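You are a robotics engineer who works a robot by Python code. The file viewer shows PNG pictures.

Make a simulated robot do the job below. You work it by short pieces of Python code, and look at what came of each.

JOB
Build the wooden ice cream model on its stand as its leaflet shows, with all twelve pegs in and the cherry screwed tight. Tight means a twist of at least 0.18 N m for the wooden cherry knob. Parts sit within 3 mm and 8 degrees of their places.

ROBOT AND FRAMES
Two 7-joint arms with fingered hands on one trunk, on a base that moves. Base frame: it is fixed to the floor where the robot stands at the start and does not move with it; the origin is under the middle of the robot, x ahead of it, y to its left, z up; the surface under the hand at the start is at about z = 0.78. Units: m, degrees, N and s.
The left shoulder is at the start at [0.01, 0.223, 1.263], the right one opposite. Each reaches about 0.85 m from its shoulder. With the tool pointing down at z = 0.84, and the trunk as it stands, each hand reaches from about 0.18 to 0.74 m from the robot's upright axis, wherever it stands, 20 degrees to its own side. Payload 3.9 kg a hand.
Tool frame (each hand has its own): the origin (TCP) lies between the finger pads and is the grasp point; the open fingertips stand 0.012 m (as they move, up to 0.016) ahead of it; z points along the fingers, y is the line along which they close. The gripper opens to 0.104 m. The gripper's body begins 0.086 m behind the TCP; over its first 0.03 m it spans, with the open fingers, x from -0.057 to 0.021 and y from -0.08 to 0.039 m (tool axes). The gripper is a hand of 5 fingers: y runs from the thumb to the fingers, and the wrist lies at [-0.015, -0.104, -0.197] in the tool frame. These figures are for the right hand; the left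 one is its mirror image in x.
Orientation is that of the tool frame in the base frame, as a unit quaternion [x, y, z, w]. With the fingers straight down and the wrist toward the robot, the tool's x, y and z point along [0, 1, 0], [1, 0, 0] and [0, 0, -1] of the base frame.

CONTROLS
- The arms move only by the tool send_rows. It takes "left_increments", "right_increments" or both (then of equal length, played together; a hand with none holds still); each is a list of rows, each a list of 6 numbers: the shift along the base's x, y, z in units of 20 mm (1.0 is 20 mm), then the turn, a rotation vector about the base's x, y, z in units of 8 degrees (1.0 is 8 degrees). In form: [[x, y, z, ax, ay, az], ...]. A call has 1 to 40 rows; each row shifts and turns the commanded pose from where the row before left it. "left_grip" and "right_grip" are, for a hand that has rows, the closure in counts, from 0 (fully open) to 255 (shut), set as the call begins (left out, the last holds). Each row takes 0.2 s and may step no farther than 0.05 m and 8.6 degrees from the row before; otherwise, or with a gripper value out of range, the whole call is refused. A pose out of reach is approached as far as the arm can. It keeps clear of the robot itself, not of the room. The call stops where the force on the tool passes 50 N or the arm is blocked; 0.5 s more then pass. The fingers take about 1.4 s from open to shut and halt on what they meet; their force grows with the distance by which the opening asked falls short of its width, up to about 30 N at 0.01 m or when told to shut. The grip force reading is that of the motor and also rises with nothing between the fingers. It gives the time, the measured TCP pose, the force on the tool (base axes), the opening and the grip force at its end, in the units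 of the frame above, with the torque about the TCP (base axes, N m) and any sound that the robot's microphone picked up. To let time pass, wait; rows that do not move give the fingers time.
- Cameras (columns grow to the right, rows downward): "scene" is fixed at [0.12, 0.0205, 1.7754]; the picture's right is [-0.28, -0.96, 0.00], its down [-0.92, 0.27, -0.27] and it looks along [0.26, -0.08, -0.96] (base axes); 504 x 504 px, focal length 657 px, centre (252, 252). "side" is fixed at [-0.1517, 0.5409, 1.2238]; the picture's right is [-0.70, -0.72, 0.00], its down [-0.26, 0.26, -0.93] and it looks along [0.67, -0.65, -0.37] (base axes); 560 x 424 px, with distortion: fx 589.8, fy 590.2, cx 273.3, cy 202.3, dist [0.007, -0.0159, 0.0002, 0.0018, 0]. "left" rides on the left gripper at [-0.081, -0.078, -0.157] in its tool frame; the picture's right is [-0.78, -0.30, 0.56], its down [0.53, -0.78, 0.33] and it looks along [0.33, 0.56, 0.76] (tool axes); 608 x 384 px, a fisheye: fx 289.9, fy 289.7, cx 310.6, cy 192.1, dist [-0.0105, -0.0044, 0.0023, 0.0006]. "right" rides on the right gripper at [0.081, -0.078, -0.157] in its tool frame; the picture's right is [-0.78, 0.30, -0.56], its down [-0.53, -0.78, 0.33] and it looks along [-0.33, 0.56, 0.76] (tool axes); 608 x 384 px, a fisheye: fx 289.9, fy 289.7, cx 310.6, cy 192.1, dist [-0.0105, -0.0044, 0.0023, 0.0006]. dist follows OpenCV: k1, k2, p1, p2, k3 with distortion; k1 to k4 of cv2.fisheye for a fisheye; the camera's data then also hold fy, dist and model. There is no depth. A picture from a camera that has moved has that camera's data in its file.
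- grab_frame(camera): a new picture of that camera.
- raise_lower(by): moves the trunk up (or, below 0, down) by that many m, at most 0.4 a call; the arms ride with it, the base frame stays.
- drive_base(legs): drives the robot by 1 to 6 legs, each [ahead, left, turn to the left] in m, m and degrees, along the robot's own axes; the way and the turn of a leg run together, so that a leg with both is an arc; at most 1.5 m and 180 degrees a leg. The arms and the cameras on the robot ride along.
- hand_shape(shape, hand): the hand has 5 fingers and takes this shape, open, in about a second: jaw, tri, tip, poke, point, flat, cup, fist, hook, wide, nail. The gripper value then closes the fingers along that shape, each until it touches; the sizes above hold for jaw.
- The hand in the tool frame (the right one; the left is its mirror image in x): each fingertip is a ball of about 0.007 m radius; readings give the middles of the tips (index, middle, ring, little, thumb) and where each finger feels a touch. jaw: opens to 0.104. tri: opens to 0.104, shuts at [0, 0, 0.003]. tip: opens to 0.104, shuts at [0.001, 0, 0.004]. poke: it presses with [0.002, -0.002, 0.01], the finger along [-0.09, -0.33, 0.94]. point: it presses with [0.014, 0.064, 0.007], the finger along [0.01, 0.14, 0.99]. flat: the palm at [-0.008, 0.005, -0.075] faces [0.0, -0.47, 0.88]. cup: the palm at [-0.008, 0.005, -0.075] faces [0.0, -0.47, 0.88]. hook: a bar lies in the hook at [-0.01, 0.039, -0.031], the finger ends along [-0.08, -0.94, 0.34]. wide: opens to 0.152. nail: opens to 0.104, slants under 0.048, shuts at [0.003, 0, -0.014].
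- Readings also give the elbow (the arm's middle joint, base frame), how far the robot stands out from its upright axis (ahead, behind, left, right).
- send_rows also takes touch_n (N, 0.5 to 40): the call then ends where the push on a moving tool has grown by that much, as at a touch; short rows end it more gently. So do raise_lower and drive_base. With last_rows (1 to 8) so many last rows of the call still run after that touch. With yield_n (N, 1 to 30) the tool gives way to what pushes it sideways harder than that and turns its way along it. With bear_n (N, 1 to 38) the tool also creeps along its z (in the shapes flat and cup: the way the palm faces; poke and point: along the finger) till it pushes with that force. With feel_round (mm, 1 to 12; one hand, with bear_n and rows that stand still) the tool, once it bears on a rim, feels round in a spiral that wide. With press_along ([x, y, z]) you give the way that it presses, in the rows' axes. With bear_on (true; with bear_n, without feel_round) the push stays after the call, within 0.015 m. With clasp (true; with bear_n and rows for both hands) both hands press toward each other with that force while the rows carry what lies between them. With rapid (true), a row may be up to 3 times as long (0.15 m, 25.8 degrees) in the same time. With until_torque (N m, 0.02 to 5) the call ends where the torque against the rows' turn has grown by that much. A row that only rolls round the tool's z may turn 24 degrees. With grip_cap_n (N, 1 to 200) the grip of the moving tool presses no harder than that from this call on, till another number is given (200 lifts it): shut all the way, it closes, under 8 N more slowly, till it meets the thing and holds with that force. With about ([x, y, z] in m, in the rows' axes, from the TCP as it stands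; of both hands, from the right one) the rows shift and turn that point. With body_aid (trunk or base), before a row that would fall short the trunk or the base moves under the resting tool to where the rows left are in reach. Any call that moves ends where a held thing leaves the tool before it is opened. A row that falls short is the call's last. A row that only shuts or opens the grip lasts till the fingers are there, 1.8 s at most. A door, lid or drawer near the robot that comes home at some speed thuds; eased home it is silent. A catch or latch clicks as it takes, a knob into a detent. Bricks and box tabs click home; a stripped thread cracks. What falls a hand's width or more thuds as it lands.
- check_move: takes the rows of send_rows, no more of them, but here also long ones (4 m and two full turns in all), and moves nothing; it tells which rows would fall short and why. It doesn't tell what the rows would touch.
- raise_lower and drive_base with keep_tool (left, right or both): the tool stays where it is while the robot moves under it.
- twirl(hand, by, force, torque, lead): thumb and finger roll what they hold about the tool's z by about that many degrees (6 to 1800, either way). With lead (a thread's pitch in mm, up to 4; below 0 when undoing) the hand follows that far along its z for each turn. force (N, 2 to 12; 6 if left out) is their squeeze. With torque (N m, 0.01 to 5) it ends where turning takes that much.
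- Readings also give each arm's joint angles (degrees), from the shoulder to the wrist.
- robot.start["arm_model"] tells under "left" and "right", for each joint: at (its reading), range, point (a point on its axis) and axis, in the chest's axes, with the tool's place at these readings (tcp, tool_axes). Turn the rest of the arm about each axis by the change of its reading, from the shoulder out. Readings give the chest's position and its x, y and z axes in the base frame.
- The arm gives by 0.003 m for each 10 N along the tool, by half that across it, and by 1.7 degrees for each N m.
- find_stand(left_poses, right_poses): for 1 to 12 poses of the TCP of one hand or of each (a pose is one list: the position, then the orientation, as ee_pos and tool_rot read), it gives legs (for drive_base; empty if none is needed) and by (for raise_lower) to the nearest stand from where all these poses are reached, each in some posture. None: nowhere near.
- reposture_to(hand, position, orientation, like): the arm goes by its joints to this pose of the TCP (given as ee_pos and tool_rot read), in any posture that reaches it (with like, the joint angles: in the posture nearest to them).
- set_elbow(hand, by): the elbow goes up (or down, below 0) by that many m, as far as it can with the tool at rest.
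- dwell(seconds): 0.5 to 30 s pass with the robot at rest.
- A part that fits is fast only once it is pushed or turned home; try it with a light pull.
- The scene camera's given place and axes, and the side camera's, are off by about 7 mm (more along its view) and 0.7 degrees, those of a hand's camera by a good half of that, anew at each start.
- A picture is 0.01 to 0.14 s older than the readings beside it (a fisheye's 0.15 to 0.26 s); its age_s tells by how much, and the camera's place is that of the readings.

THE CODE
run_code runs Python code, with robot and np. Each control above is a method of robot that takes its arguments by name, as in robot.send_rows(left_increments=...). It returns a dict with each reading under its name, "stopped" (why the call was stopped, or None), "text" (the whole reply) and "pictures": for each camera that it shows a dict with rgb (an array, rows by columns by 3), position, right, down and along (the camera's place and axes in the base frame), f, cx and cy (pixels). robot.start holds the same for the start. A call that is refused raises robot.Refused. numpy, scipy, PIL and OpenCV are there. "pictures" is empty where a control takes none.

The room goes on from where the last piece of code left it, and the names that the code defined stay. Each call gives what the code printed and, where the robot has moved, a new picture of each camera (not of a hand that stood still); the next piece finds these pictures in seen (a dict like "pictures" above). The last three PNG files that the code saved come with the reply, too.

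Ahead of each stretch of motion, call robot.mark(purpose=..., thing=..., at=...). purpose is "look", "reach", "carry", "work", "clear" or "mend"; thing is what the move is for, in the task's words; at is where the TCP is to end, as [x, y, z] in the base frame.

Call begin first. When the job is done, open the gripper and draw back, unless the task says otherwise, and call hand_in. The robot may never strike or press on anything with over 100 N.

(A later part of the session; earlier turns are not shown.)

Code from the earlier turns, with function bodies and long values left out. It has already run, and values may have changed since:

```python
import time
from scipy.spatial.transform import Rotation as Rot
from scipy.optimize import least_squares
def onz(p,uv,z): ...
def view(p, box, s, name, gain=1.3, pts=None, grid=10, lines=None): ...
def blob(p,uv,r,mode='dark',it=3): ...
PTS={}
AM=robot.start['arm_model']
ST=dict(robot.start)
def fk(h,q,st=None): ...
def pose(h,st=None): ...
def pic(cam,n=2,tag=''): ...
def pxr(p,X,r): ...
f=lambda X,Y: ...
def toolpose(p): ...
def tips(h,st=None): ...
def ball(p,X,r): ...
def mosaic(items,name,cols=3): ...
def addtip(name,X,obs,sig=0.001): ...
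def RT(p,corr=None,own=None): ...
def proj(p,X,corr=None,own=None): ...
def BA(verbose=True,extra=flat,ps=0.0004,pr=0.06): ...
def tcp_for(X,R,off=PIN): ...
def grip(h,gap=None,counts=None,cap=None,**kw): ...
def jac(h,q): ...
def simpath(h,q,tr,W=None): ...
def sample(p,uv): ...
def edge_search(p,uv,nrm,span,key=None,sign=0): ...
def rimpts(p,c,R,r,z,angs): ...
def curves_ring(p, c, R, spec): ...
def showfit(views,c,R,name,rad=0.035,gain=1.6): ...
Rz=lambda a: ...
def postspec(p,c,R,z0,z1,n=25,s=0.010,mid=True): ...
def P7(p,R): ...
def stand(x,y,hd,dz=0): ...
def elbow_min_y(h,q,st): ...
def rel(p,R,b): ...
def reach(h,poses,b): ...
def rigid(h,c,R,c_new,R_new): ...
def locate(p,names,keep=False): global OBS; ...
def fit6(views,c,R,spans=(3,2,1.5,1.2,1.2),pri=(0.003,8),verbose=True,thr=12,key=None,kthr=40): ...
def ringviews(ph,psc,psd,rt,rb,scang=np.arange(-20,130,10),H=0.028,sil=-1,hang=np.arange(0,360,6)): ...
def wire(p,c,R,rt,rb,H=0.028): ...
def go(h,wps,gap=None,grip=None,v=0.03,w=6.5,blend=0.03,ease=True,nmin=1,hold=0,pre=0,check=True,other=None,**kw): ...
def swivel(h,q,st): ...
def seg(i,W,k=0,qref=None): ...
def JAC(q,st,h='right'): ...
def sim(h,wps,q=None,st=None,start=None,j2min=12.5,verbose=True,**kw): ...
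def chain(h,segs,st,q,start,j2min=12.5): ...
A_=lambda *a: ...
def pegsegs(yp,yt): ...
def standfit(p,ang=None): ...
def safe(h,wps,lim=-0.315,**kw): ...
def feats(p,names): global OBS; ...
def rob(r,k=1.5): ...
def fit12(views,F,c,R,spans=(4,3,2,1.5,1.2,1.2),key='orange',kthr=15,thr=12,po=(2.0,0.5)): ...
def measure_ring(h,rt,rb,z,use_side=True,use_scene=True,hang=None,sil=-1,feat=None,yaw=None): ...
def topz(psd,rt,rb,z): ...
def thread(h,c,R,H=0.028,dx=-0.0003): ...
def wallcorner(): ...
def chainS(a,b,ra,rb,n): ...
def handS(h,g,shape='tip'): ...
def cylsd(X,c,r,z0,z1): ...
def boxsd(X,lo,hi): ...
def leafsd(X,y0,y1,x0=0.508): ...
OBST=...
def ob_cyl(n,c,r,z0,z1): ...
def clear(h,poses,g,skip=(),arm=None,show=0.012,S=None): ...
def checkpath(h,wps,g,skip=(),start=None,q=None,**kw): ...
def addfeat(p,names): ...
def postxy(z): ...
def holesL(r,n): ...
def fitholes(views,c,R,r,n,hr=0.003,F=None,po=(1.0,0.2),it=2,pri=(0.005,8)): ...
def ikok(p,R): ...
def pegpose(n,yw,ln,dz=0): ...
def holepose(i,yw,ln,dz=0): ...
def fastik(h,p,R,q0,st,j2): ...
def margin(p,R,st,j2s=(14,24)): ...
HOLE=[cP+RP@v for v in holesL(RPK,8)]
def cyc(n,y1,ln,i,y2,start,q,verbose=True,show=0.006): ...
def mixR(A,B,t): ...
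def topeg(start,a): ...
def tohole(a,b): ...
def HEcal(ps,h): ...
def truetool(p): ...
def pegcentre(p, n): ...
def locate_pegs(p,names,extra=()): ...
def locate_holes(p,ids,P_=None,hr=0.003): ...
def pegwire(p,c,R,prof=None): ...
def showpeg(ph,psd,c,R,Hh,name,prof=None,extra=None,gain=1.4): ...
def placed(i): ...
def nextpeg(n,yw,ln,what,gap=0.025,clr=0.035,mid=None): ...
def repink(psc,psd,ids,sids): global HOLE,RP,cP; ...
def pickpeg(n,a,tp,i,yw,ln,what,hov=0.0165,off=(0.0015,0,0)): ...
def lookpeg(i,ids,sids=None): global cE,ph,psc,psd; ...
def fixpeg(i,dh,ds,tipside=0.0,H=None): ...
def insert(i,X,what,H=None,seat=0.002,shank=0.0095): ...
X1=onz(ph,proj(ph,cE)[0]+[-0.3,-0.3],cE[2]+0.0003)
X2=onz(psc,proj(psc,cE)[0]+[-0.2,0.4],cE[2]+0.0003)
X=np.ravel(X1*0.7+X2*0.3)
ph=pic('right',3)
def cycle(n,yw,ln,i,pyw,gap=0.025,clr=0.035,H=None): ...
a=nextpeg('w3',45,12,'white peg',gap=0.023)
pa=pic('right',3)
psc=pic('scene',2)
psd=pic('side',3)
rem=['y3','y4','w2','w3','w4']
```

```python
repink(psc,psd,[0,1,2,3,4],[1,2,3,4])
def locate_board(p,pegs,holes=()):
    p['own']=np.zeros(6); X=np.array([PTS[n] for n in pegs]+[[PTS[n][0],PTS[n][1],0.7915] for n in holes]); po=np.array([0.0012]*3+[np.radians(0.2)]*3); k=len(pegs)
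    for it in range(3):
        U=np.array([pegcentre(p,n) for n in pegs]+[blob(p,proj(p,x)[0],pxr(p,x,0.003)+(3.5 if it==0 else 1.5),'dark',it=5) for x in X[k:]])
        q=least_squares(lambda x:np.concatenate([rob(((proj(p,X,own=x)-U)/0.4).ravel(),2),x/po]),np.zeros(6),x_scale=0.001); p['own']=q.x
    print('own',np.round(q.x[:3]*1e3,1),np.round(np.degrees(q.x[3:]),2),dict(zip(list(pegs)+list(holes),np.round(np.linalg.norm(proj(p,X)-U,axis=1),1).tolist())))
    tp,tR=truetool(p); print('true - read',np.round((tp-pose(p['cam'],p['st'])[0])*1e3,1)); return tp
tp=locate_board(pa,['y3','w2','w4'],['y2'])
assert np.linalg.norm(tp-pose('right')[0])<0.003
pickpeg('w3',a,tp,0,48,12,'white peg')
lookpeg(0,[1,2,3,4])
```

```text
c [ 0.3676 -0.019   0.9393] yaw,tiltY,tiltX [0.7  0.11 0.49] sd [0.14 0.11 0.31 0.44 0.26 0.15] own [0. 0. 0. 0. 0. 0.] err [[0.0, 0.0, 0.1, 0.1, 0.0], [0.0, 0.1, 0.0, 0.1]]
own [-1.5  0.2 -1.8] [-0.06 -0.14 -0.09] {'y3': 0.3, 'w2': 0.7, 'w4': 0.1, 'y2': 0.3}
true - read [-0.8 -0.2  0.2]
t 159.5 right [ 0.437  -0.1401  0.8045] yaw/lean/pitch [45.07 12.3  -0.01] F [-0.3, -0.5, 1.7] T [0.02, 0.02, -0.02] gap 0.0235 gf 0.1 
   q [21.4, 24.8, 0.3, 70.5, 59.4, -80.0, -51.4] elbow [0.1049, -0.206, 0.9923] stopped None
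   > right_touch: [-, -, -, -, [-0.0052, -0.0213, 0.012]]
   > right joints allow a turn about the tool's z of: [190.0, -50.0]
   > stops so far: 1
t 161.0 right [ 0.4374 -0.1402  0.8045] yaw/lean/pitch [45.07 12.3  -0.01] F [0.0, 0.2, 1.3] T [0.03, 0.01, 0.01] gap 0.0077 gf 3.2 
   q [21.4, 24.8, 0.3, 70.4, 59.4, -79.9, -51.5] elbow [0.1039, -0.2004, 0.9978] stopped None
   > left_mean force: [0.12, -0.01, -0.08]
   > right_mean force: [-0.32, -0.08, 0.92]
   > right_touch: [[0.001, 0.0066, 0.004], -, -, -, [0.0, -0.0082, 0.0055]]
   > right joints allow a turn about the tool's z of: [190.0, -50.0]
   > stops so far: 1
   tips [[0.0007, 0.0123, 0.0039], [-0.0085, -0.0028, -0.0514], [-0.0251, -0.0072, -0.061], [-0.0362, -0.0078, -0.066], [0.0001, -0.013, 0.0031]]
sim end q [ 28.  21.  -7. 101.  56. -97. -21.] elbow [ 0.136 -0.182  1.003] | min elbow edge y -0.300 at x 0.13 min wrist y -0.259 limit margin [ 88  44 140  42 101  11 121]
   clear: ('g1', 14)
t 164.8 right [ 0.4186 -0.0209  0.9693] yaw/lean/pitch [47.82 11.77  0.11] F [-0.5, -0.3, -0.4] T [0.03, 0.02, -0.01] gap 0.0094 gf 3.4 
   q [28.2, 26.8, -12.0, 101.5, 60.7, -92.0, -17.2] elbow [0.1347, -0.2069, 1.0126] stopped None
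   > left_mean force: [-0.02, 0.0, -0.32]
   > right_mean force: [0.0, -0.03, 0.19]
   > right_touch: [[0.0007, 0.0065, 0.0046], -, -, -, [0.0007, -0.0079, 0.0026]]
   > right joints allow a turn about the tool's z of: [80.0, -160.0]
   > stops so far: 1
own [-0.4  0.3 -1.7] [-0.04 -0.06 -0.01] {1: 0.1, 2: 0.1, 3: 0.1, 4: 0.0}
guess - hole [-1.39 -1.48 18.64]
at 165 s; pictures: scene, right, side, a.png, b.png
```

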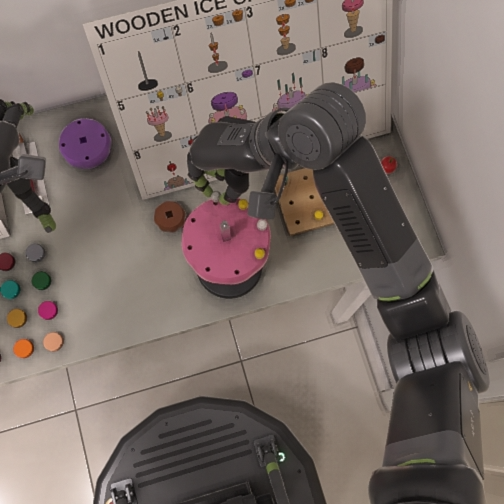

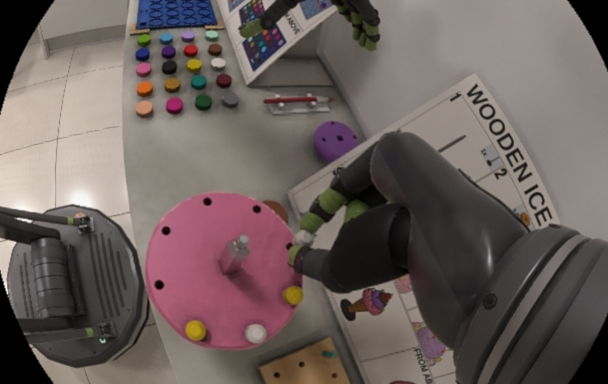

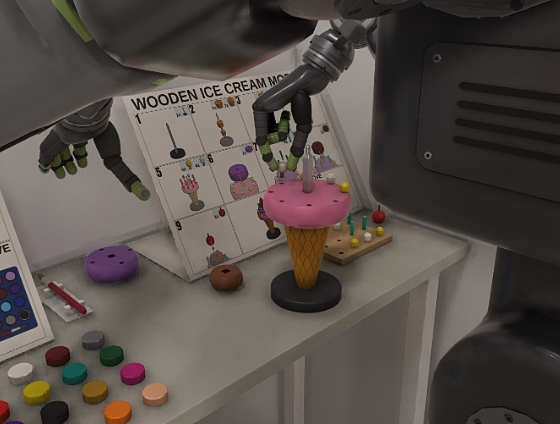

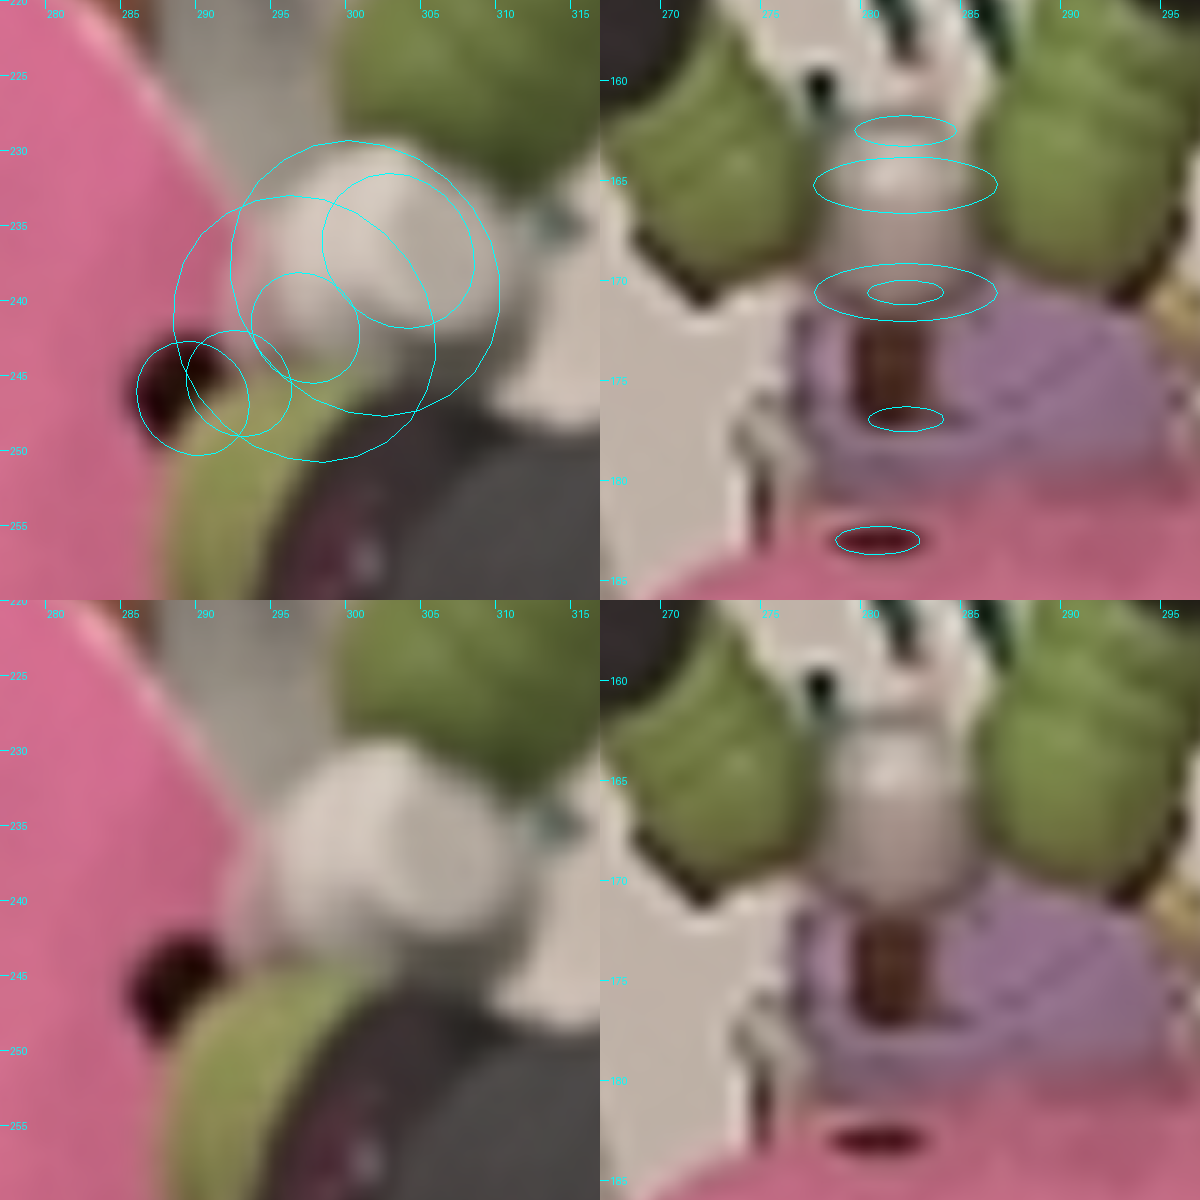

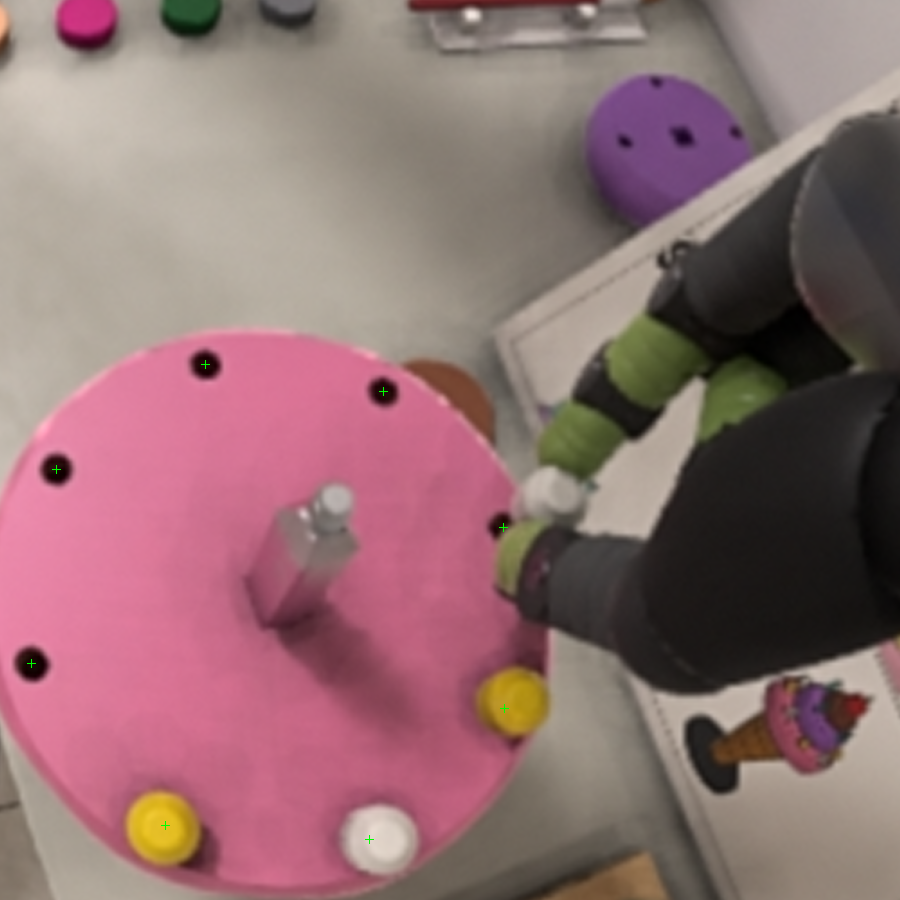

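```python
X=fixpeg(0,(3.2,0.0),(-0.6,0.0),-0.1)
r=insert(0,X,'white peg')
```

```text
peg - hole [ 1.15 -2.03 18.14] [-0.1  0.1 -0.3 -0.1]
t 166.6 right [ 0.4182 -0.0197  0.9518] yaw/lean/pitch [47.82 11.77  0.11] F [0.4, 0.0, 3.3] T [-0.02, 0.03, 0.02] gap 0.0106 gf 4.1 
   q [26.6, 26.4, -12.6, 100.5, 59.8, -89.7, -18.7] elbow [0.1262, -0.2082, 1.0086] stopped None
   > right_touch: [[-0.0003, 0.0069, 0.0038], -, -, -, [-0.0009, -0.009, 0.0076]]
   > right joints allow a turn about the tool's z of: [80.0, -160.0]
   > stops so far: 1
went -17.5 of -16.1
at 167 s; pictures: scene, right, side
```

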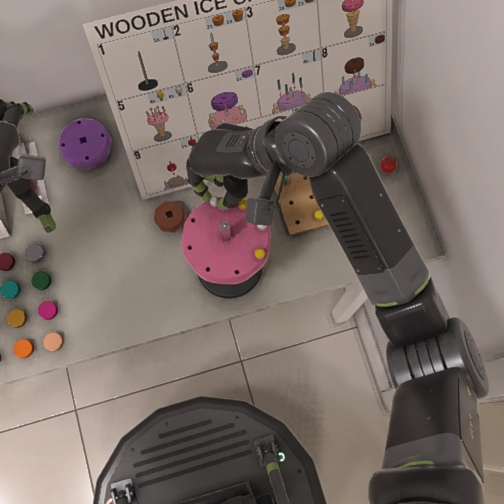

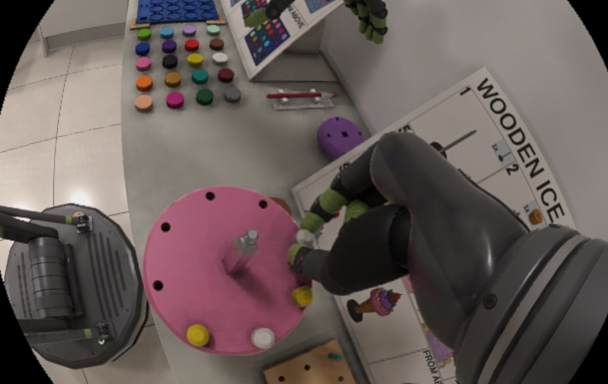

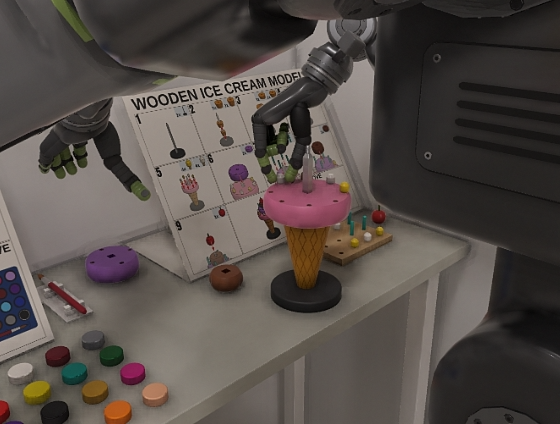

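```python
ph=pic('right',3); psc=pic('scene',3); psd=pic('side',3)
repink(psc,psd,[1,2,3,4],[1,2,3,4]); locate_holes(ph,[1,2,3,4])
showpeg(ph,psd,HOLE[0]+[0,0,0.002],np.eye(3),HOLE[0],'a.png')
for i in (0,5,6,7): placed(i)
def qclear(n_skip,P,g):
    S,N=handS('right',g); X=S[:,:3]@P[1].T+P[0]; best=(9,'','')
    for n,f_ in OBST.items():
        if n in n_skip: continue
        d=f_(X)-S[:,3]; j=d.argmin()
        if d[j]<best[0]: best=(d[j],n,N[j])
    return best
for n in ['y3','y4','w2','w4']:
    print(n)
    for ln in (-24,-12,0,12,24):
        print('  ',ln,[ (yw,int(1e3*qclear((n,'board'),pegpose(n,yw,ln),0.023)[0])) for yw in range(-60,91,15)])
for i in (1,2,3,4):
    print('hole',i)
    for ln in (-24,-12,0,12,24):
        print('  ',ln,[ (yw,int(1e3*qclear(('pink',),holepose(i,yw,ln),0.023)[0])) for yw in range(-60,106,15)])
```

```text
c [ 0.3677 -0.019   0.9393] yaw,tiltY,tiltX [0.87 0.11 0.46] sd [0.16 0.13 0.33 0.49 0.29 0.19] own [0. 0. 0. 0. 0. 0.] err [[0.1, 0.0, 0.1, 0.0], [0.1, 0.0, 0.0, 0.1]]
own [-1.1  0.1 -1.8] [-0.03 -0.12  0.02] {1: 0.1, 2: 0.0, 3: 0.1, 4: 0.0}
y3
   -24 [(-60, -20), (-45, -27), (-30, -37), (-15, -37), (0, -34), (15, 7), (30, 15), (45, 10), (60, 6), (75, 2), (90, 1)]
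   -12 [(-60, -13), (-45, -16), (-30, -9), (-15, -9), (0, -15), (15, 15), (30, 15), (45, 10), (60, 6), (75, 2), (90, 1)]
   0 [(-60, 1), (-45, -3), (-30, -3), (-15, 0), (0, 14), (15, 15), (30, 15), (45, 10), (60, 5), (75, 2), (90, 1)]
   12 [(-60, 6), (-45, 10), (-30, 14), (-15, 15), (0, 12), (15, 11), (30, 11), (45, 8), (60, 3), (75, 2), (90, 1)]
   24 [(-60, 4), (-45, 8), (-30, 11), (-15, 10), (0, 6), (15, 2), (30, -12), (45, -18), (60, -15), (75, -3), (90, 1)]
y4
   -24 [(-60, 4), (-45, 0), (-30, -21), (-15, -24), (0, 3), (15, 6), (30, 8), (45, 3), (60, -2), (75, -29), (90, -50)]
   -12 [(-60, 4), (-45, 6), (-30, 1), (-15, 0), (0, 1), (15, 6), (30, 10), (45, 0), (60, -22), (75, -39), (90, -50)]
   0 [(-60, 5), (-45, 9), (-30, 4), (-15, 0), (0, 0), (15, 4), (30, -11), (45, -30), (60, -43), (75, -50), (90, -50)]
   12 [(-60, 5), (-45, 9), (-30, 7), (-15, 2), (0, -2), (15, -27), (30, -47), (45, -59), (60, -64), (75, -61), (90, -50)]
   24 [(-60, 5), (-45, 9), (-30, 10), (-15, -11), (0, -41), (15, -65), (30, -80), (45, -87), (60, -83), (75, -71), (90, -50)]
w2
   -24 [(-60, 6), (-45, 3), (-30, -2), (-15, -21), (0, -37), (15, -12), (30, -5), (45, 0), (60, 6), (75, 4), (90, -16)]
   -12 [(-60, 10), (-45, 13), (-30, 8), (-15, -6), (0, -4), (15, -4), (30, -1), (45, 3), (60, 8), (75, -5), (90, -16)]
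   0 [(-60, 8), (-45, 13), (-30, 6), (-15, 0), (0, -2), (15, -2), (30, 2), (45, 3), (60, -10), (75, -16), (90, -16)]
   12 [(-60, 5), (-45, 8), (-30, 2), (-15, -1), (0, -2), (15, 0), (30, -13), (45, -25), (60, -30), (75, -27), (90, -16)]
   24 [(-60, 0), (-45, 4), (-30, -1), (-15, -4), (0, -7), (15, -31), (30, -47), (45, -53), (60, -50), (75, -37), (90, -16)]
w4
   -24 [(-60, -11), (-45, -16), (-30, -37), (-15, -37), (0, -18), (15, 7), (30, 9), (45, 4), (60, 0), (75, 0), (90, -16)]
   -12 [(-60, 0), (-45, -7), (-30, -12), (-15, -12), (0, 1), (15, 6), (30, 11), (45, 7), (60, 3), (75, -5), (90, -16)]
   0 [(-60, 5), (-45, 10), (-30, 3), (-15, 0), (0, 0), (15, 4), (30, 9), (45, 3), (60, -10), (75, -16), (90, -16)]
   12 [(-60, 5), (-45, 10), (-30, 7), (-15, 2), (0, 0), (15, 1), (30, -13), (45, -25), (60, -30), (75, -27), (90, -16)]
   24 [(-60, 4), (-45, 8), (-30, 10), (-15, 4), (0, -7), (15, -31), (30, -47), (45, -53), (60, -50), (75, -37), (90, -16)]
hole 1
   -24 [(-60, 5), (-45, 8), (-30, 11), (-15, 16), (0, 21), (15, 20), (30, 15), (45, 8), (60, 0), (75, -10), (90, -8), (105, -3)]
   -12 [(-60, 0), (-45, 7), (-30, 11), (-15, 15), (0, 21), (15, 18), (30, 11), (45, 2), (60, -6), (75, -6), (90, 2), (105, 5)]
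   0 [(-60, -10), (-45, -1), (-30, -1), (-15, 8), (0, 19), (15, 11), (30, 2), (45, -4), (60, -3), (75, 4), (90, 7), (105, 5)]
   12 [(-60, -8), (-45, -1), (-30, 0), (-15, 6), (0, 9), (15, 0), (30, -5), (45, -2), (60, 5), (75, 10), (90, 7), (105, 5)]
   24 [(-60, -7), (-45, -7), (-30, -7), (-15, 4), (0, -3), (15, -9), (30, -5), (45, 3), (60, 11), (75, 7), (90, 4), (105, 4)]
hole 2
   -24 [(-60, 3), (-45, 6), (-30, 10), (-15, 13), (0, 18), (15, 24), (30, 27), (45, 25), (60, 21), (75, 15), (90, 8), (105, 0)]
   -12 [(-60, -2), (-45, -3), (-30, -3), (-15, 0), (0, 7), (15, 12), (30, 15), (45, 21), (60, 19), (75, 11), (90, 2), (105, -5)]
   0 [(-60, -4), (-45, -5), (-30, -9), (-15, -10), (0, -1), (15, -1), (30, 8), (45, 19), (60, 12), (75, 2), (90, -4), (105, -3)]
   12 [(-60, -4), (-45, -11), (-30, -9), (-15, -8), (0, -1), (15, 0), (30, 6), (45, 9), (60, 0), (75, -5), (90, -2), (105, 6)]
   24 [(-60, -8), (-45, -8), (-30, -14), (-15, -7), (0, -7), (15, -7), (30, 4), (45, -3), (60, -9), (75, -5), (90, 4), (105, 12)]
hole 3
   -24 [(-60, -2), (-45, 0), (-30, 1), (-15, 3), (0, 6), (15, 10), (30, 13), (45, 18), (60, 24), (75, 27), (90, 25), (105, 21)]
   -12 [(-60, 0), (-45, -1), (-30, 0), (-15, -1), (0, -3), (15, -3), (30, 0), (45, 7), (60, 12), (75, 15), (90, 22), (105, 19)]
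   0 [(-60, 1), (-45, 0), (-30, -2), (-15, -4), (0, -5), (15, -9), (30, -10), (45, -1), (60, -1), (75, 8), (90, 19), (105, 12)]
   12 [(-60, 6), (-45, 2), (-30, -2), (-15, -4), (0, -12), (15, -8), (30, -9), (45, -1), (60, 0), (75, 6), (90, 9), (105, 0)]
   24 [(-60, 12), (-45, 4), (-30, 0), (-15, -7), (0, -8), (15, -14), (30, -7), (45, -7), (60, -7), (75, 4), (90, -3), (105, -9)]
hole 4
   -24 [(-60, -5), (-45, -8), (-30, -4), (-15, -2), (0, 0), (15, 1), (30, 3), (45, 6), (60, 11), (75, 12), (90, 8), (105, 5)]
   -12 [(-60, 4), (-45, 0), (-30, 0), (-15, 0), (0, -1), (15, 0), (30, -1), (45, -4), (60, -3), (75, 1), (90, 7), (105, 5)]
   0 [(-60, 3), (-45, 7), (-30, 5), (-15, 1), (0, 0), (15, -2), (30, -5), (45, -5), (60, -9), (75, -9), (90, -1), (105, -1)]
   12 [(-60, 3), (-45, 5), (-30, 9), (-15, 6), (0, 2), (15, -2), (30, -4), (45, -12), (60, -8), (75, -9), (90, -2), (105, 0)]
   24 [(-60, 2), (-45, 3), (-30, 7), (-15, 10), (0, 4), (15, 0), (30, -7), (45, -8), (60, -14), (75, -7), (90, -7), (105, -6)]
at 167 s; pictures: a.png
```

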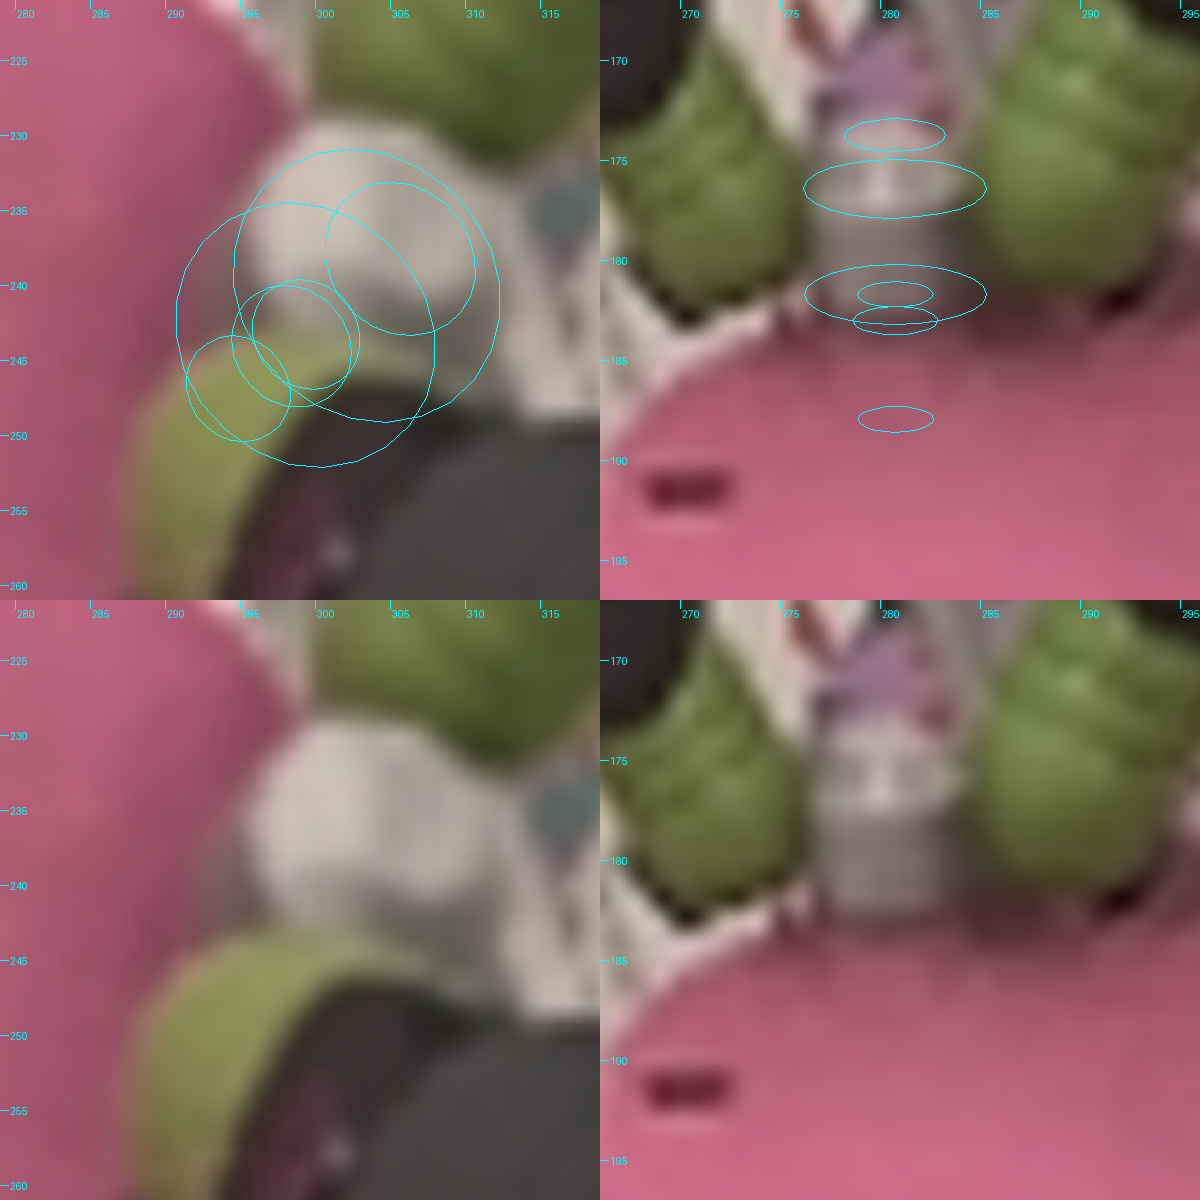

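```python
def path_to_peg(start,n,yw,ln,zc,xm=None):
    pc,Rc=start; a=pegpose(n,yw,ln); pre=(a[0]+[0,0,0.028],a[1])
    xm=pc[0]*0.6+a[0][0]*0.4 if xm is None else xm
    wps=[(A_(pc[0],pc[1],zc-0.008),Rc)]
    if pc[1]>-0.04: wps+=[(A_(xm,-0.07,zc),mixR(Rc,a[1],0.35))]
    wps+=[(A_(a[0][0]*0.8+pc[0]*0.2,min(a[0][1]+0.02,-0.155),0.965),mixR(Rc,a[1],0.8)),(a[0]+[0,0,0.075],a[1]),pre]
    return wps,a
def path_to_hole(start,i,yw,ln,zc,b=None,xm=None):
    pc,Rc=start; b=b or holepose(i,yw,ln,0.0185)
    xm=b[0][0]*0.6+pc[0]*0.4 if xm is None else xm
    return [(pc+[0,0,0.04],Rc),(A_(pc[0]*0.85+b[0][0]*0.15,min(pc[1]+0.02,-0.155),0.95),mixR(Rc,b[1],0.2)),(A_(xm,-0.075,zc),mixR(Rc,b[1],0.65)),(A_(b[0][0],b[0][1],zc-0.004),b[1]),b]
def simseq(seq,q=None,start=None):
    global OBST
    keep=dict(OBST); start=start or pose('right'); q=q
    try:
        for n,yw,ln,i,pyw,z1,z2 in seq:
            print(n,'->',i)
            wps,a=path_to_peg(start,n,yw,ln,z1)
            q,o=checkpath('right',wps+[a],0.023,skip=(n,'board','pink'),blend=0.015,start=start,q=q)
            OBST.pop(n); e=holepose(i,pyw,ln,0.001)
            q,o=checkpath('right',path_to_hole(a,i,pyw,ln,z2)+[e],0.01,skip=('board','pink'),blend=0.012,start=a,q=q)
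            placed(i); start=e
    finally:
        OBST.clear(); OBST.update(keep)
simseq([('y3',22,-12,1,5,1.0,1.025),('w2',-45,-6,2,45,1.025,1.035),('w4',25,-20,4,75,1.035,1.035),('y4',25,-15,3,85,1.035,1.035)])
print(np.array(AM['right']['range']).T)
```

```text
y3 -> 1
sim end q [ -0.  31.  -6. 101.  28. -58. -15.] elbow [-0.004 -0.233  0.984] | min elbow edge y -0.342 at x 0.05 min wrist y -0.192 limit margin [ 66  50 134  29 103  21 153]
   clear: [('peg0', 3.8, 'itip', 0), ('peg7', 6.2, 'ttip', 0)]
sim end q [  23.   16.  -33.  119.   -0. -102.   25.] elbow [ 0.119 -0.144  0.98 ] | min elbow edge y -0.323 at x 0.03 min wrist y -0.189 limit margin [ 66  37 114  18 134   2 147]
   clear: ('post', 16)
w2 -> 2
sim end q [ 20.  18. -11.  82. -12. -79.  51.] elbow [ 0.101 -0.163  0.978] | min elbow edge y -0.258 at x 0.13 min wrist y -0.131 limit margin [ 86  37 114  22 152   1 121]
   clear: [('peg1', 4.2, 'ttip', 0)]
sim end q [ 18.  24. -23. 124.  35. -89.  -8.] elbow [ 0.087 -0.192  0.984] | min elbow edge y -0.284 at x 0.12 min wrist y -0.136 limit margin [ 84  41 124  16 124  10 121]
   clear: ('g3', 15)
w4 -> 4
sim end q [ -3.  30.  -2. 101.  25. -55. -23.] elbow [-0.017 -0.231  0.982] | min elbow edge y -0.346 at x 0.03 min wrist y -0.204 limit margin [ 63  46 125  16 120  13 149]
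   clear: [('peg2', 4.2, 'ttip', 0), ('g3', 9.8, 'itip', 47)]
sim end q [  5.  40. -14. 132.  54. -77. -41.] elbow [ 0.018 -0.27   1.013] | min elbow edge y -0.363 at x 0.03 min wrist y -0.204 limit margin [ 63  54 133   7 103  26 131]
   clear: [('wall', 4.8, 'arm', 24), ('post', 9.6, 'curled', 45)]
y4 -> 3
sim end q [ -2.  33.   3.  96.  37. -56. -31.] elbow [-0.012 -0.243  0.99 ] | min elbow edge y -0.370 at x 0.01 min wrist y -0.253 limit margin [ 64  56 133   7 103  26 132]
   clear: [('wall', -3.0, 'arm', 28), ('peg4', 4.2, 'ttip', 0), ('g3', 9.3, 'index', 48), ('g4', 10.2, 'itip', 46), ('post', 11.3, 'curled', 0)]
sim end q [ 16.  36. -21. 124.  62. -82. -46.] elbow [ 0.071 -0.252  1.012] | min elbow edge y -0.372 at x 0.03 min wrist y -0.256 limit margin [ 64  56 126  16  95  23 126]
   clear: [('wall', -5.2, 'arm', 22), ('peg4', 8.1, 'thumb', 51)]
[[ -66.  -23. -147.    2. -164. -115. -172.]
 [ 170.  147.  147.  144.  164.  115.  172.]]
at 167 s; pictures: none, as the robot has not moved
```

```python
print(ST['chest position'],ST['chest axes'],ST['robot x, y, heading'],ST['trunk travel left (down, up)'],ST['stands out'])
def nullto(q,st,j2,h='right'):
    q=np.array(q,float); p,R=fk(h,q,st)[:2]
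    for k in range(40):
        J,a,B=JAC(q,st,h); e=np.concatenate([p-a,Rot.from_matrix(R@B.T).as_rotvec()]); q=q+np.linalg.pinv(J)@e
        n=np.linalg.svd(J)[2][-1]; d=np.clip((j2-q[1])/n[1],-3,3); q=q+n*d
    return q
def simseq2(seq,st=None,q=None,start=None,reset=(),verbose=True):
    st=st or ST; keep=dict(OBST); start=start or pose('right'); q=np.array(ST['right_joint angles'] if q is None else q,float); lo,hi=np.array(AM['right']['range']).T; out=[]
    for k,(n,yw,ln,i,pyw,z1,z2) in enumerate(seq):
        if k in reset: q=nullto(q,st,13)
        wps,a=path_to_peg(start,n,yw,ln,z1); q,o1=sim('right',wps+[a],q=q,st=st,start=start,verbose=False,v=0.02,blend=0.015)
        e=holepose(i,pyw,ln,0.001); q,o2=sim('right',path_to_hole(a,i,pyw,ln,z2)+[e],q=q,st=st,start=a,verbose=False,v=0.02,blend=0.012); start=e
        o=o1+o2; Q=np.array([x[0] for x in o]); m=np.minimum(Q-lo,hi-Q).min(0)
        out.append((min(x[2] for x in o),m.min()))
        if verbose: print('  ',n,i,'edge %.3f'%out[-1][0],'margin',np.round(m).astype(int),'q end',np.round(q).astype(int))
    return out
seq=[('y3',22,-12,1,5,1.0,1.025),('w2',-45,-6,2,45,1.025,1.035),('w4',25,-20,4,75,1.035,1.035),('y4',25,-15,3,85,1.035,1.035)]
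simseq2(seq,reset=(0,1,2,3))
```

```text
[-0.0617, 0.1576, 1.265] [[1.0, 0.0, -0.0025], [0.0, 1.0, 0.0004], [0.0025, -0.0004, 1.0]] [-0.0341, 0.1593, 0.0] [-0.379, 0.013] [0.65, 0.31, 0.43, 0.437]
   y3 1 edge -0.264 margin [ 66  33 117  18 115   2 141] q end [  22   13  -30  119   -3 -102   21]
   w2 2 edge -0.267 margin [ 83  34 117  16 126   1 123] q end [ 17  21 -20 124  33 -91 -11]
   w4 4 edge -0.305 margin [ 64  36 133   7 107   6 123] q end [  3  27  -6 132  50 -88 -49]
   y4 3 edge -0.260 margin [ 69  36 123   7 109   1 112] q end [  11   14   -5  124   50 -103  -60]
at 167 s; pictures: none, as the robot has not moved
```

```python
def q_at(st,P,j2,h='right'):
    q=np.array(ST[h+'_joint angles'],float)
    for k in range(30):
        J,a,B=JAC(q,st,h); e=np.concatenate([P[0]-a,Rot.from_matrix(P[1]@B.T).as_rotvec()]); q=q+np.linalg.pinv(J)@e*0.4
    return nullto(q,st,j2,h) if j2 is not None else q
t0=time.time()
for b in [(-0.034,0.1595,0),(-0.034,0.21,0),(-0.034,0.25,0),(-0.034,0.21,-10),(-0.034,0.21,10)]:
    st=stand(*b,dz=0.003)
    for j2 in (13,22):
        q=q_at(st,pose('right'),j2); print(b,j2,np.round(q)); simseq2(seq,st=st,q=q)
print(time.time()-t0)
```

```text
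(-0.034, 0.1595, 0) 13 [  26.   13.    0.   98.   48. -101.  -28.]
   y3 1 edge -0.261 margin [ 67  33 117  19 115   2 141] q end [  22   13  -30  118   -3 -101   21]
   w2 2 edge -0.263 margin [ 83  34 117  18 126   2 124] q end [ 17  21 -19 122  33 -91 -11]
   w4 4 edge -0.342 margin [ 64  42 128   8 104  11 128] q end [  5  35 -11 131  53 -81 -44]
   y4 3 edge -0.352 margin [ 66  52 129   9  97  20 123] q end [ 16  32 -18 123  60 -86 -49]
(-0.034, 0.1595, 0) 22 [ 27.  22.  -8.  98.  56. -93. -22.]
   y3 1 edge -0.315 margin [ 67  33 117  19 107   3 151] q end [  22   13  -30  118   -3 -101   21]
   w2 2 edge -0.263 margin [ 83  34 117  18 126   2 124] q end [ 17  21 -19 122  33 -91 -11]
   w4 4 edge -0.342 margin [ 64  42 128   8 104  11 128] q end [  5  35 -11 131  53 -81 -44]
   y4 3 edge -0.352 margin [ 66  52 129   9  97  20 123] q end [ 16  32 -18 123  60 -86 -49]
(-0.034, 0.21, 0) 13 [  26.   13.    9.   96.   47. -106.  -36.]
   y3 1 edge -0.207 margin [ 70  35 128  19 116   4 128] q end [ 17  14 -19 120  -1 -99  11]
   w2 2 edge -0.215 margin [ 79  36 128  18 122   4 132] q end [ 13  20  -8 122  37 -93 -21]
   w4 4 edge -0.282 margin [ 65  43 132  11  99   9 116] q end [  0  32   3 129  59 -86 -56]
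   y4 3 edge -0.289 margin [ 67  49 127  11  94  14 114] q end [ 11  31  -6 121  64 -92 -58]
(-0.034, 0.21, 0) 22 [ 26.  22.   0.  96.  56. -98. -30.]
   y3 1 edge -0.257 margin [ 67  35 128  19 107   4 138] q end [ 17  14 -19 120  -1 -99  11]
   w2 2 edge -0.215 margin [ 79  36 128  18 122   4 132] q end [ 13  20  -8 122  37 -93 -21]
   w4 4 edge -0.282 margin [ 65  43 132  11  99   9 116] q end [  0  32   3 129  59 -86 -56]
   y4 3 edge -0.289 margin [ 67  49 127  11  94  14 114] q end [ 11  31  -6 121  64 -92 -58]
(-0.034, 0.25, 0) 13 [  28.   13.   16.   92.   45. -110.  -43.]
   y3 1 edge -0.166 margin [ 73  36 121  19 118   1 119] q end [ 15  13 -10 121   1 -97   3]
   w2 2 edge -0.175 margin [ 77  36 136  19 120   6 140] q end [ 11  19   1 121  40 -96 -29]
   w4 4 edge -0.233 margin [ 65  42 124  14  96   7 108] q end [ -1  28  13 126  61 -92 -64]
   y4 3 edge -0.241 margin [ 66  48 121  14  92   9 107] q end [  8  29   4 119  66 -98 -65]
(-0.034, 0.25, 0) 22 [  26.   22.    7.   92.   56. -102.  -36.]
   y3 1 edge -0.213 margin [ 69  36 128  19 107   6 128] q end [ 15  13 -10 121   1 -97   3]
   w2 2 edge -0.175 margin [ 77  36 136  19 120   6 140] q end [ 11  19   1 121  40 -96 -29]
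   w4 4 edge -0.233 margin [ 65  42 124  14  96   7 108] q end [ -1  28  13 126  61 -92 -64]
   y4 3 edge -0.241 margin [ 66  48 121  14  92   9 107] q end [  8  29   4 119  66 -98 -65]
(-0.034, 0.21, -10) 13 [ 35.  13.  -8.  86.  52. -99. -35.]
   y3 1 edge -0.237 margin [ 79  31 116  28 111   9 135] q end [ 26  12 -31 112   3 -95  14]
   w2 2 edge -0.228 margin [ 89  33 116  26 120   9 128] q end [ 23  19 -22 114  40 -89 -20]
   w4 4 edge -0.293 margin [ 78  41 125  19  98  15 117] q end [ 14  34 -15 121  60 -82 -55]
   y4 3 edge -0.302 margin [ 81  52 125  19  93  18 113] q end [ 23  29 -22 113  66 -89 -59]
(-0.034, 0.21, -10) 22 [ 37.  22. -19.  86.  63. -90. -30.]
   y3 1 edge -0.289 margin [ 80  36 113  28 100   9 143] q end [ 28  15 -34 112   6 -95  18]
   w2 2 edge -0.246 margin [ 91  36 113  26 118   9 126] q end [ 25  23 -25 114  42 -87 -17]
   w4 4 edge -0.310 margin [ 78  45 122  19  96  18 119] q end [ 15  38 -18 121  62 -79 -53]
   y4 3 edge -0.317 margin [ 81  55 122  19  91  21 114] q end [ 25  32 -25 113  68 -85 -58]
(-0.034, 0.21, 10) 13 [  20.   13.   24.  104.   45. -112.  -38.]
   y3 1 edge -0.183 margin [ 61  36 111  11 118  -2 126] q end [   9   13   -6  128   -4 -101    7]
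   w2 2 edge -0.192 margin [ 69  36 126  10 124   1 138] q end [  3  17   8 130  35 -98 -24]
   w4 4 edge -0.254 margin [ 54  39 111   4  98   3 112] q end [-12  24  22 135  57 -92 -60]
   y4 3 edge -0.262 margin [ 55  42 106   4  94   9 113] q end [ -2  27  13 129  62 -97 -59]
(-0.034, 0.21, 10) 22 [  16.   22.   17.  104.   54. -104.  -31.]
   y3 1 edge -0.231 margin [ 59  36 116  11 108   1 131] q end [   9   13   -6  128   -4 -101    7]
   w2 2 edge -0.192 margin [ 69  36 126  10 124   1 138] q end [  3  17   8 130  35 -98 -24]
   w4 4 edge -0.254 margin [ 54  39 111   4  98   3 112] q end [-12  24  22 135  57 -92 -60]
   y4 3 edge -0.262 margin [ 55  42 106   4  94   9 113] q end [ -2  27  13 129  62 -97 -59]
3.2513558864593506
at 167 s; pictures: none, as the robot has not moved
```

```python
def cands(n,i):
    out=[]
    for ln in (-20,-12,-6,0,8):
        cp=[(qclear((n,'board'),pegpose(n,yw,ln),0.023)[0],yw) for yw in range(-55,46,5)]
        ch=[(qclear(('pink',n),holepose(i,yw,ln),0.023)[0],yw) for yw in range(-45,96,5)]
        P1=[max(c for c in cp if c[1]<0),max(c for c in cp if c[1]>=0)]; P1=[c for c in P1 if c[0]>0.007]
        ok=[c for c in ch if c[0]>0.008]
        if not ok: continue
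        best=max(ok); m=min(best[0]-0.001,0.012); P2={best,min((c for c in ok if c[0]>=m),key=lambda c:c[1])}
        out+=[(p[1],ln,h_[1],p[0],h_[0]) for p in P1 for h_ in P2]
    return out
def step(q,start,n,i,yw,ln,pyw):
    lo,hi=np.array(AM['right']['range']).T
    z1=1.0 if start[0][0]>0.41 else 1.028
    wps,a=path_to_peg(start,n,yw,ln,z1); q,o1=sim('right',wps+[a],q=q,start=start,verbose=False,v=0.03,blend=0.015)
    e=holepose(i,pyw,ln,0.001); q,o2=sim('right',path_to_hole(a,i,pyw,ln,1.025)+[e],q=q,start=a,verbose=False,v=0.03,blend=0.012)
    o=o1+o2; Q=np.array([x[0] for x in o]); return q,e,min(x[2] for x in o),np.minimum(Q-lo,hi-Q).min(),len(o)
t0=time.time(); keep=dict(OBST); res=[]
for j20 in (None,17):
  q0=np.array(ST['right_joint angles'],float); q0=q0 if j20 is None else nullto(q0,ST,j20)
  beam=[(0,q0,pose('right'),[])]; cache={}
  for depth in range(4):
    new=[]
    for cost,q,start,hist in beam:
        OBST.clear(); OBST.update(keep)
        for h_ in hist: OBST.pop(h_[0]); placed(h_[1])
        for n in ('y3','y4','w2','w4'):
            for i in ((1,3) if n[0]=='y' else (2,4)):
                if any(h_[0]==n or h_[1]==i for h_ in hist): continue
                key=(n,i,frozenset(h_[0] for h_ in hist),frozenset(h_[1] for h_ in hist))
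                if key not in cache: cache[key]=cands(n,i)
                for yw,ln,pyw,c1,c2 in cache[key]:
                    q2,e,edge,mg,L_=step(q,start,n,i,yw,ln,pyw)
                    c=L_*0.1+max(0,-0.305-edge)*400+max(0,5-mg)*1.5+max(0,0.011-c1)*500+max(0,0.012-c2)*500+(3 if i==4 and depth>0 and False else 0)-(1.5 if i==4 else 0)
                    new.append((cost+c,q2,e,hist+[(n,i,yw,ln,pyw,round(c1*1e3),round(c2*1e3),round(edge,3),round(mg),round(q2[1]))]))
    new.sort(key=lambda k:k[0]); beam=[]; cnt={}
    for b in new:
        key=(frozenset(h_[0] for h_ in b[3]),frozenset(h_[1] for h_ in b[3]))
        if cnt.get(key,0)<(1 if depth<3 else 3): beam.append(b); cnt[key]=cnt.get(key,0)+1
    beam=beam[:10]
  print(j20)
  for b in beam[:3]: print(round(b[0],1)); [print('    ',h_) for h_ in b[3]]
OBST.clear(); OBST.update(keep); print(time.time()-t0)
```

```text
None
64.4
     ('y4', 1, -40, 8, -5, 11, 14, np.float64(-0.318), 6, 17)
     ('w2', 2, -45, 0, 35, 13, 13, np.float64(-0.298), 6, 26)
     ('y3', 3, 0, 8, 85, 15, 14, np.float64(-0.347), 12, 30)
     ('w4', 4, 45, -20, 90, 15, 8, np.float64(-0.373), 11, 41)
70.4
     ('w4', 2, -45, 0, 35, 10, 13, np.float64(-0.31), 12, 26)
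     ('y4', 1, -55, 0, 15, 15, 11, np.float64(-0.316), 6, 23)
     ('y3', 3, 45, 8, 85, 15, 14, np.float64(-0.349), 10, 29)
     ('w2', 4, -50, 8, -30, 11, 11, np.float64(-0.329), -9, 17)
74.1
     ('y4', 1, -40, 8, -5, 11, 14, np.float64(-0.318), 6, 17)
     ('w2', 2, -45, 0, 35, 13, 13, np.float64(-0.298), 6, 26)
     ('w4', 4, -40, 8, -30, 11, 11, np.float64(-0.308), -9, 17)
     ('y3', 3, 45, 8, 95, 15, 9, np.float64(-0.335), -8, 25)
17
29.1
     ('w2', 2, -45, -6, 35, 13, 14, np.float64(-0.246), 7, 17)
     ('y3', 3, 30, 0, 80, 15, 13, np.float64(-0.306), 6, 23)
     ('w4', 4, 35, -20, 90, 13, 8, np.float64(-0.326), 6, 32)
     ('y4', 1, -55, 8, 75, 15, 12, np.float64(-0.314), 7, 22)
31.7
     ('w2', 2, -45, -6, 35, 13, 14, np.float64(-0.246), 7, 17)
     ('y3', 3, 30, 0, 80, 15, 13, np.float64(-0.306), 6, 23)
     ('w4', 4, 35, -20, 90, 13, 8, np.float64(-0.326), 6, 32)
     ('y4', 1, -55, 0, 15, 15, 11, np.float64(-0.314), 3, 14)
31.7
     ('w2', 2, -45, -6, 35, 13, 14, np.float64(-0.246), 7, 17)
     ('y3', 3, 30, 0, 80, 15, 13, np.float64(-0.306), 6, 23)
     ('w4', 4, 35, -20, 90, 13, 8, np.float64(-0.326), 6, 32)
     ('y4', 1, -55, -6, 25, 13, 10, np.float64(-0.314), 3, 14)
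75.59423303604126
at 167 s; pictures: none, as the robot has not moved
```

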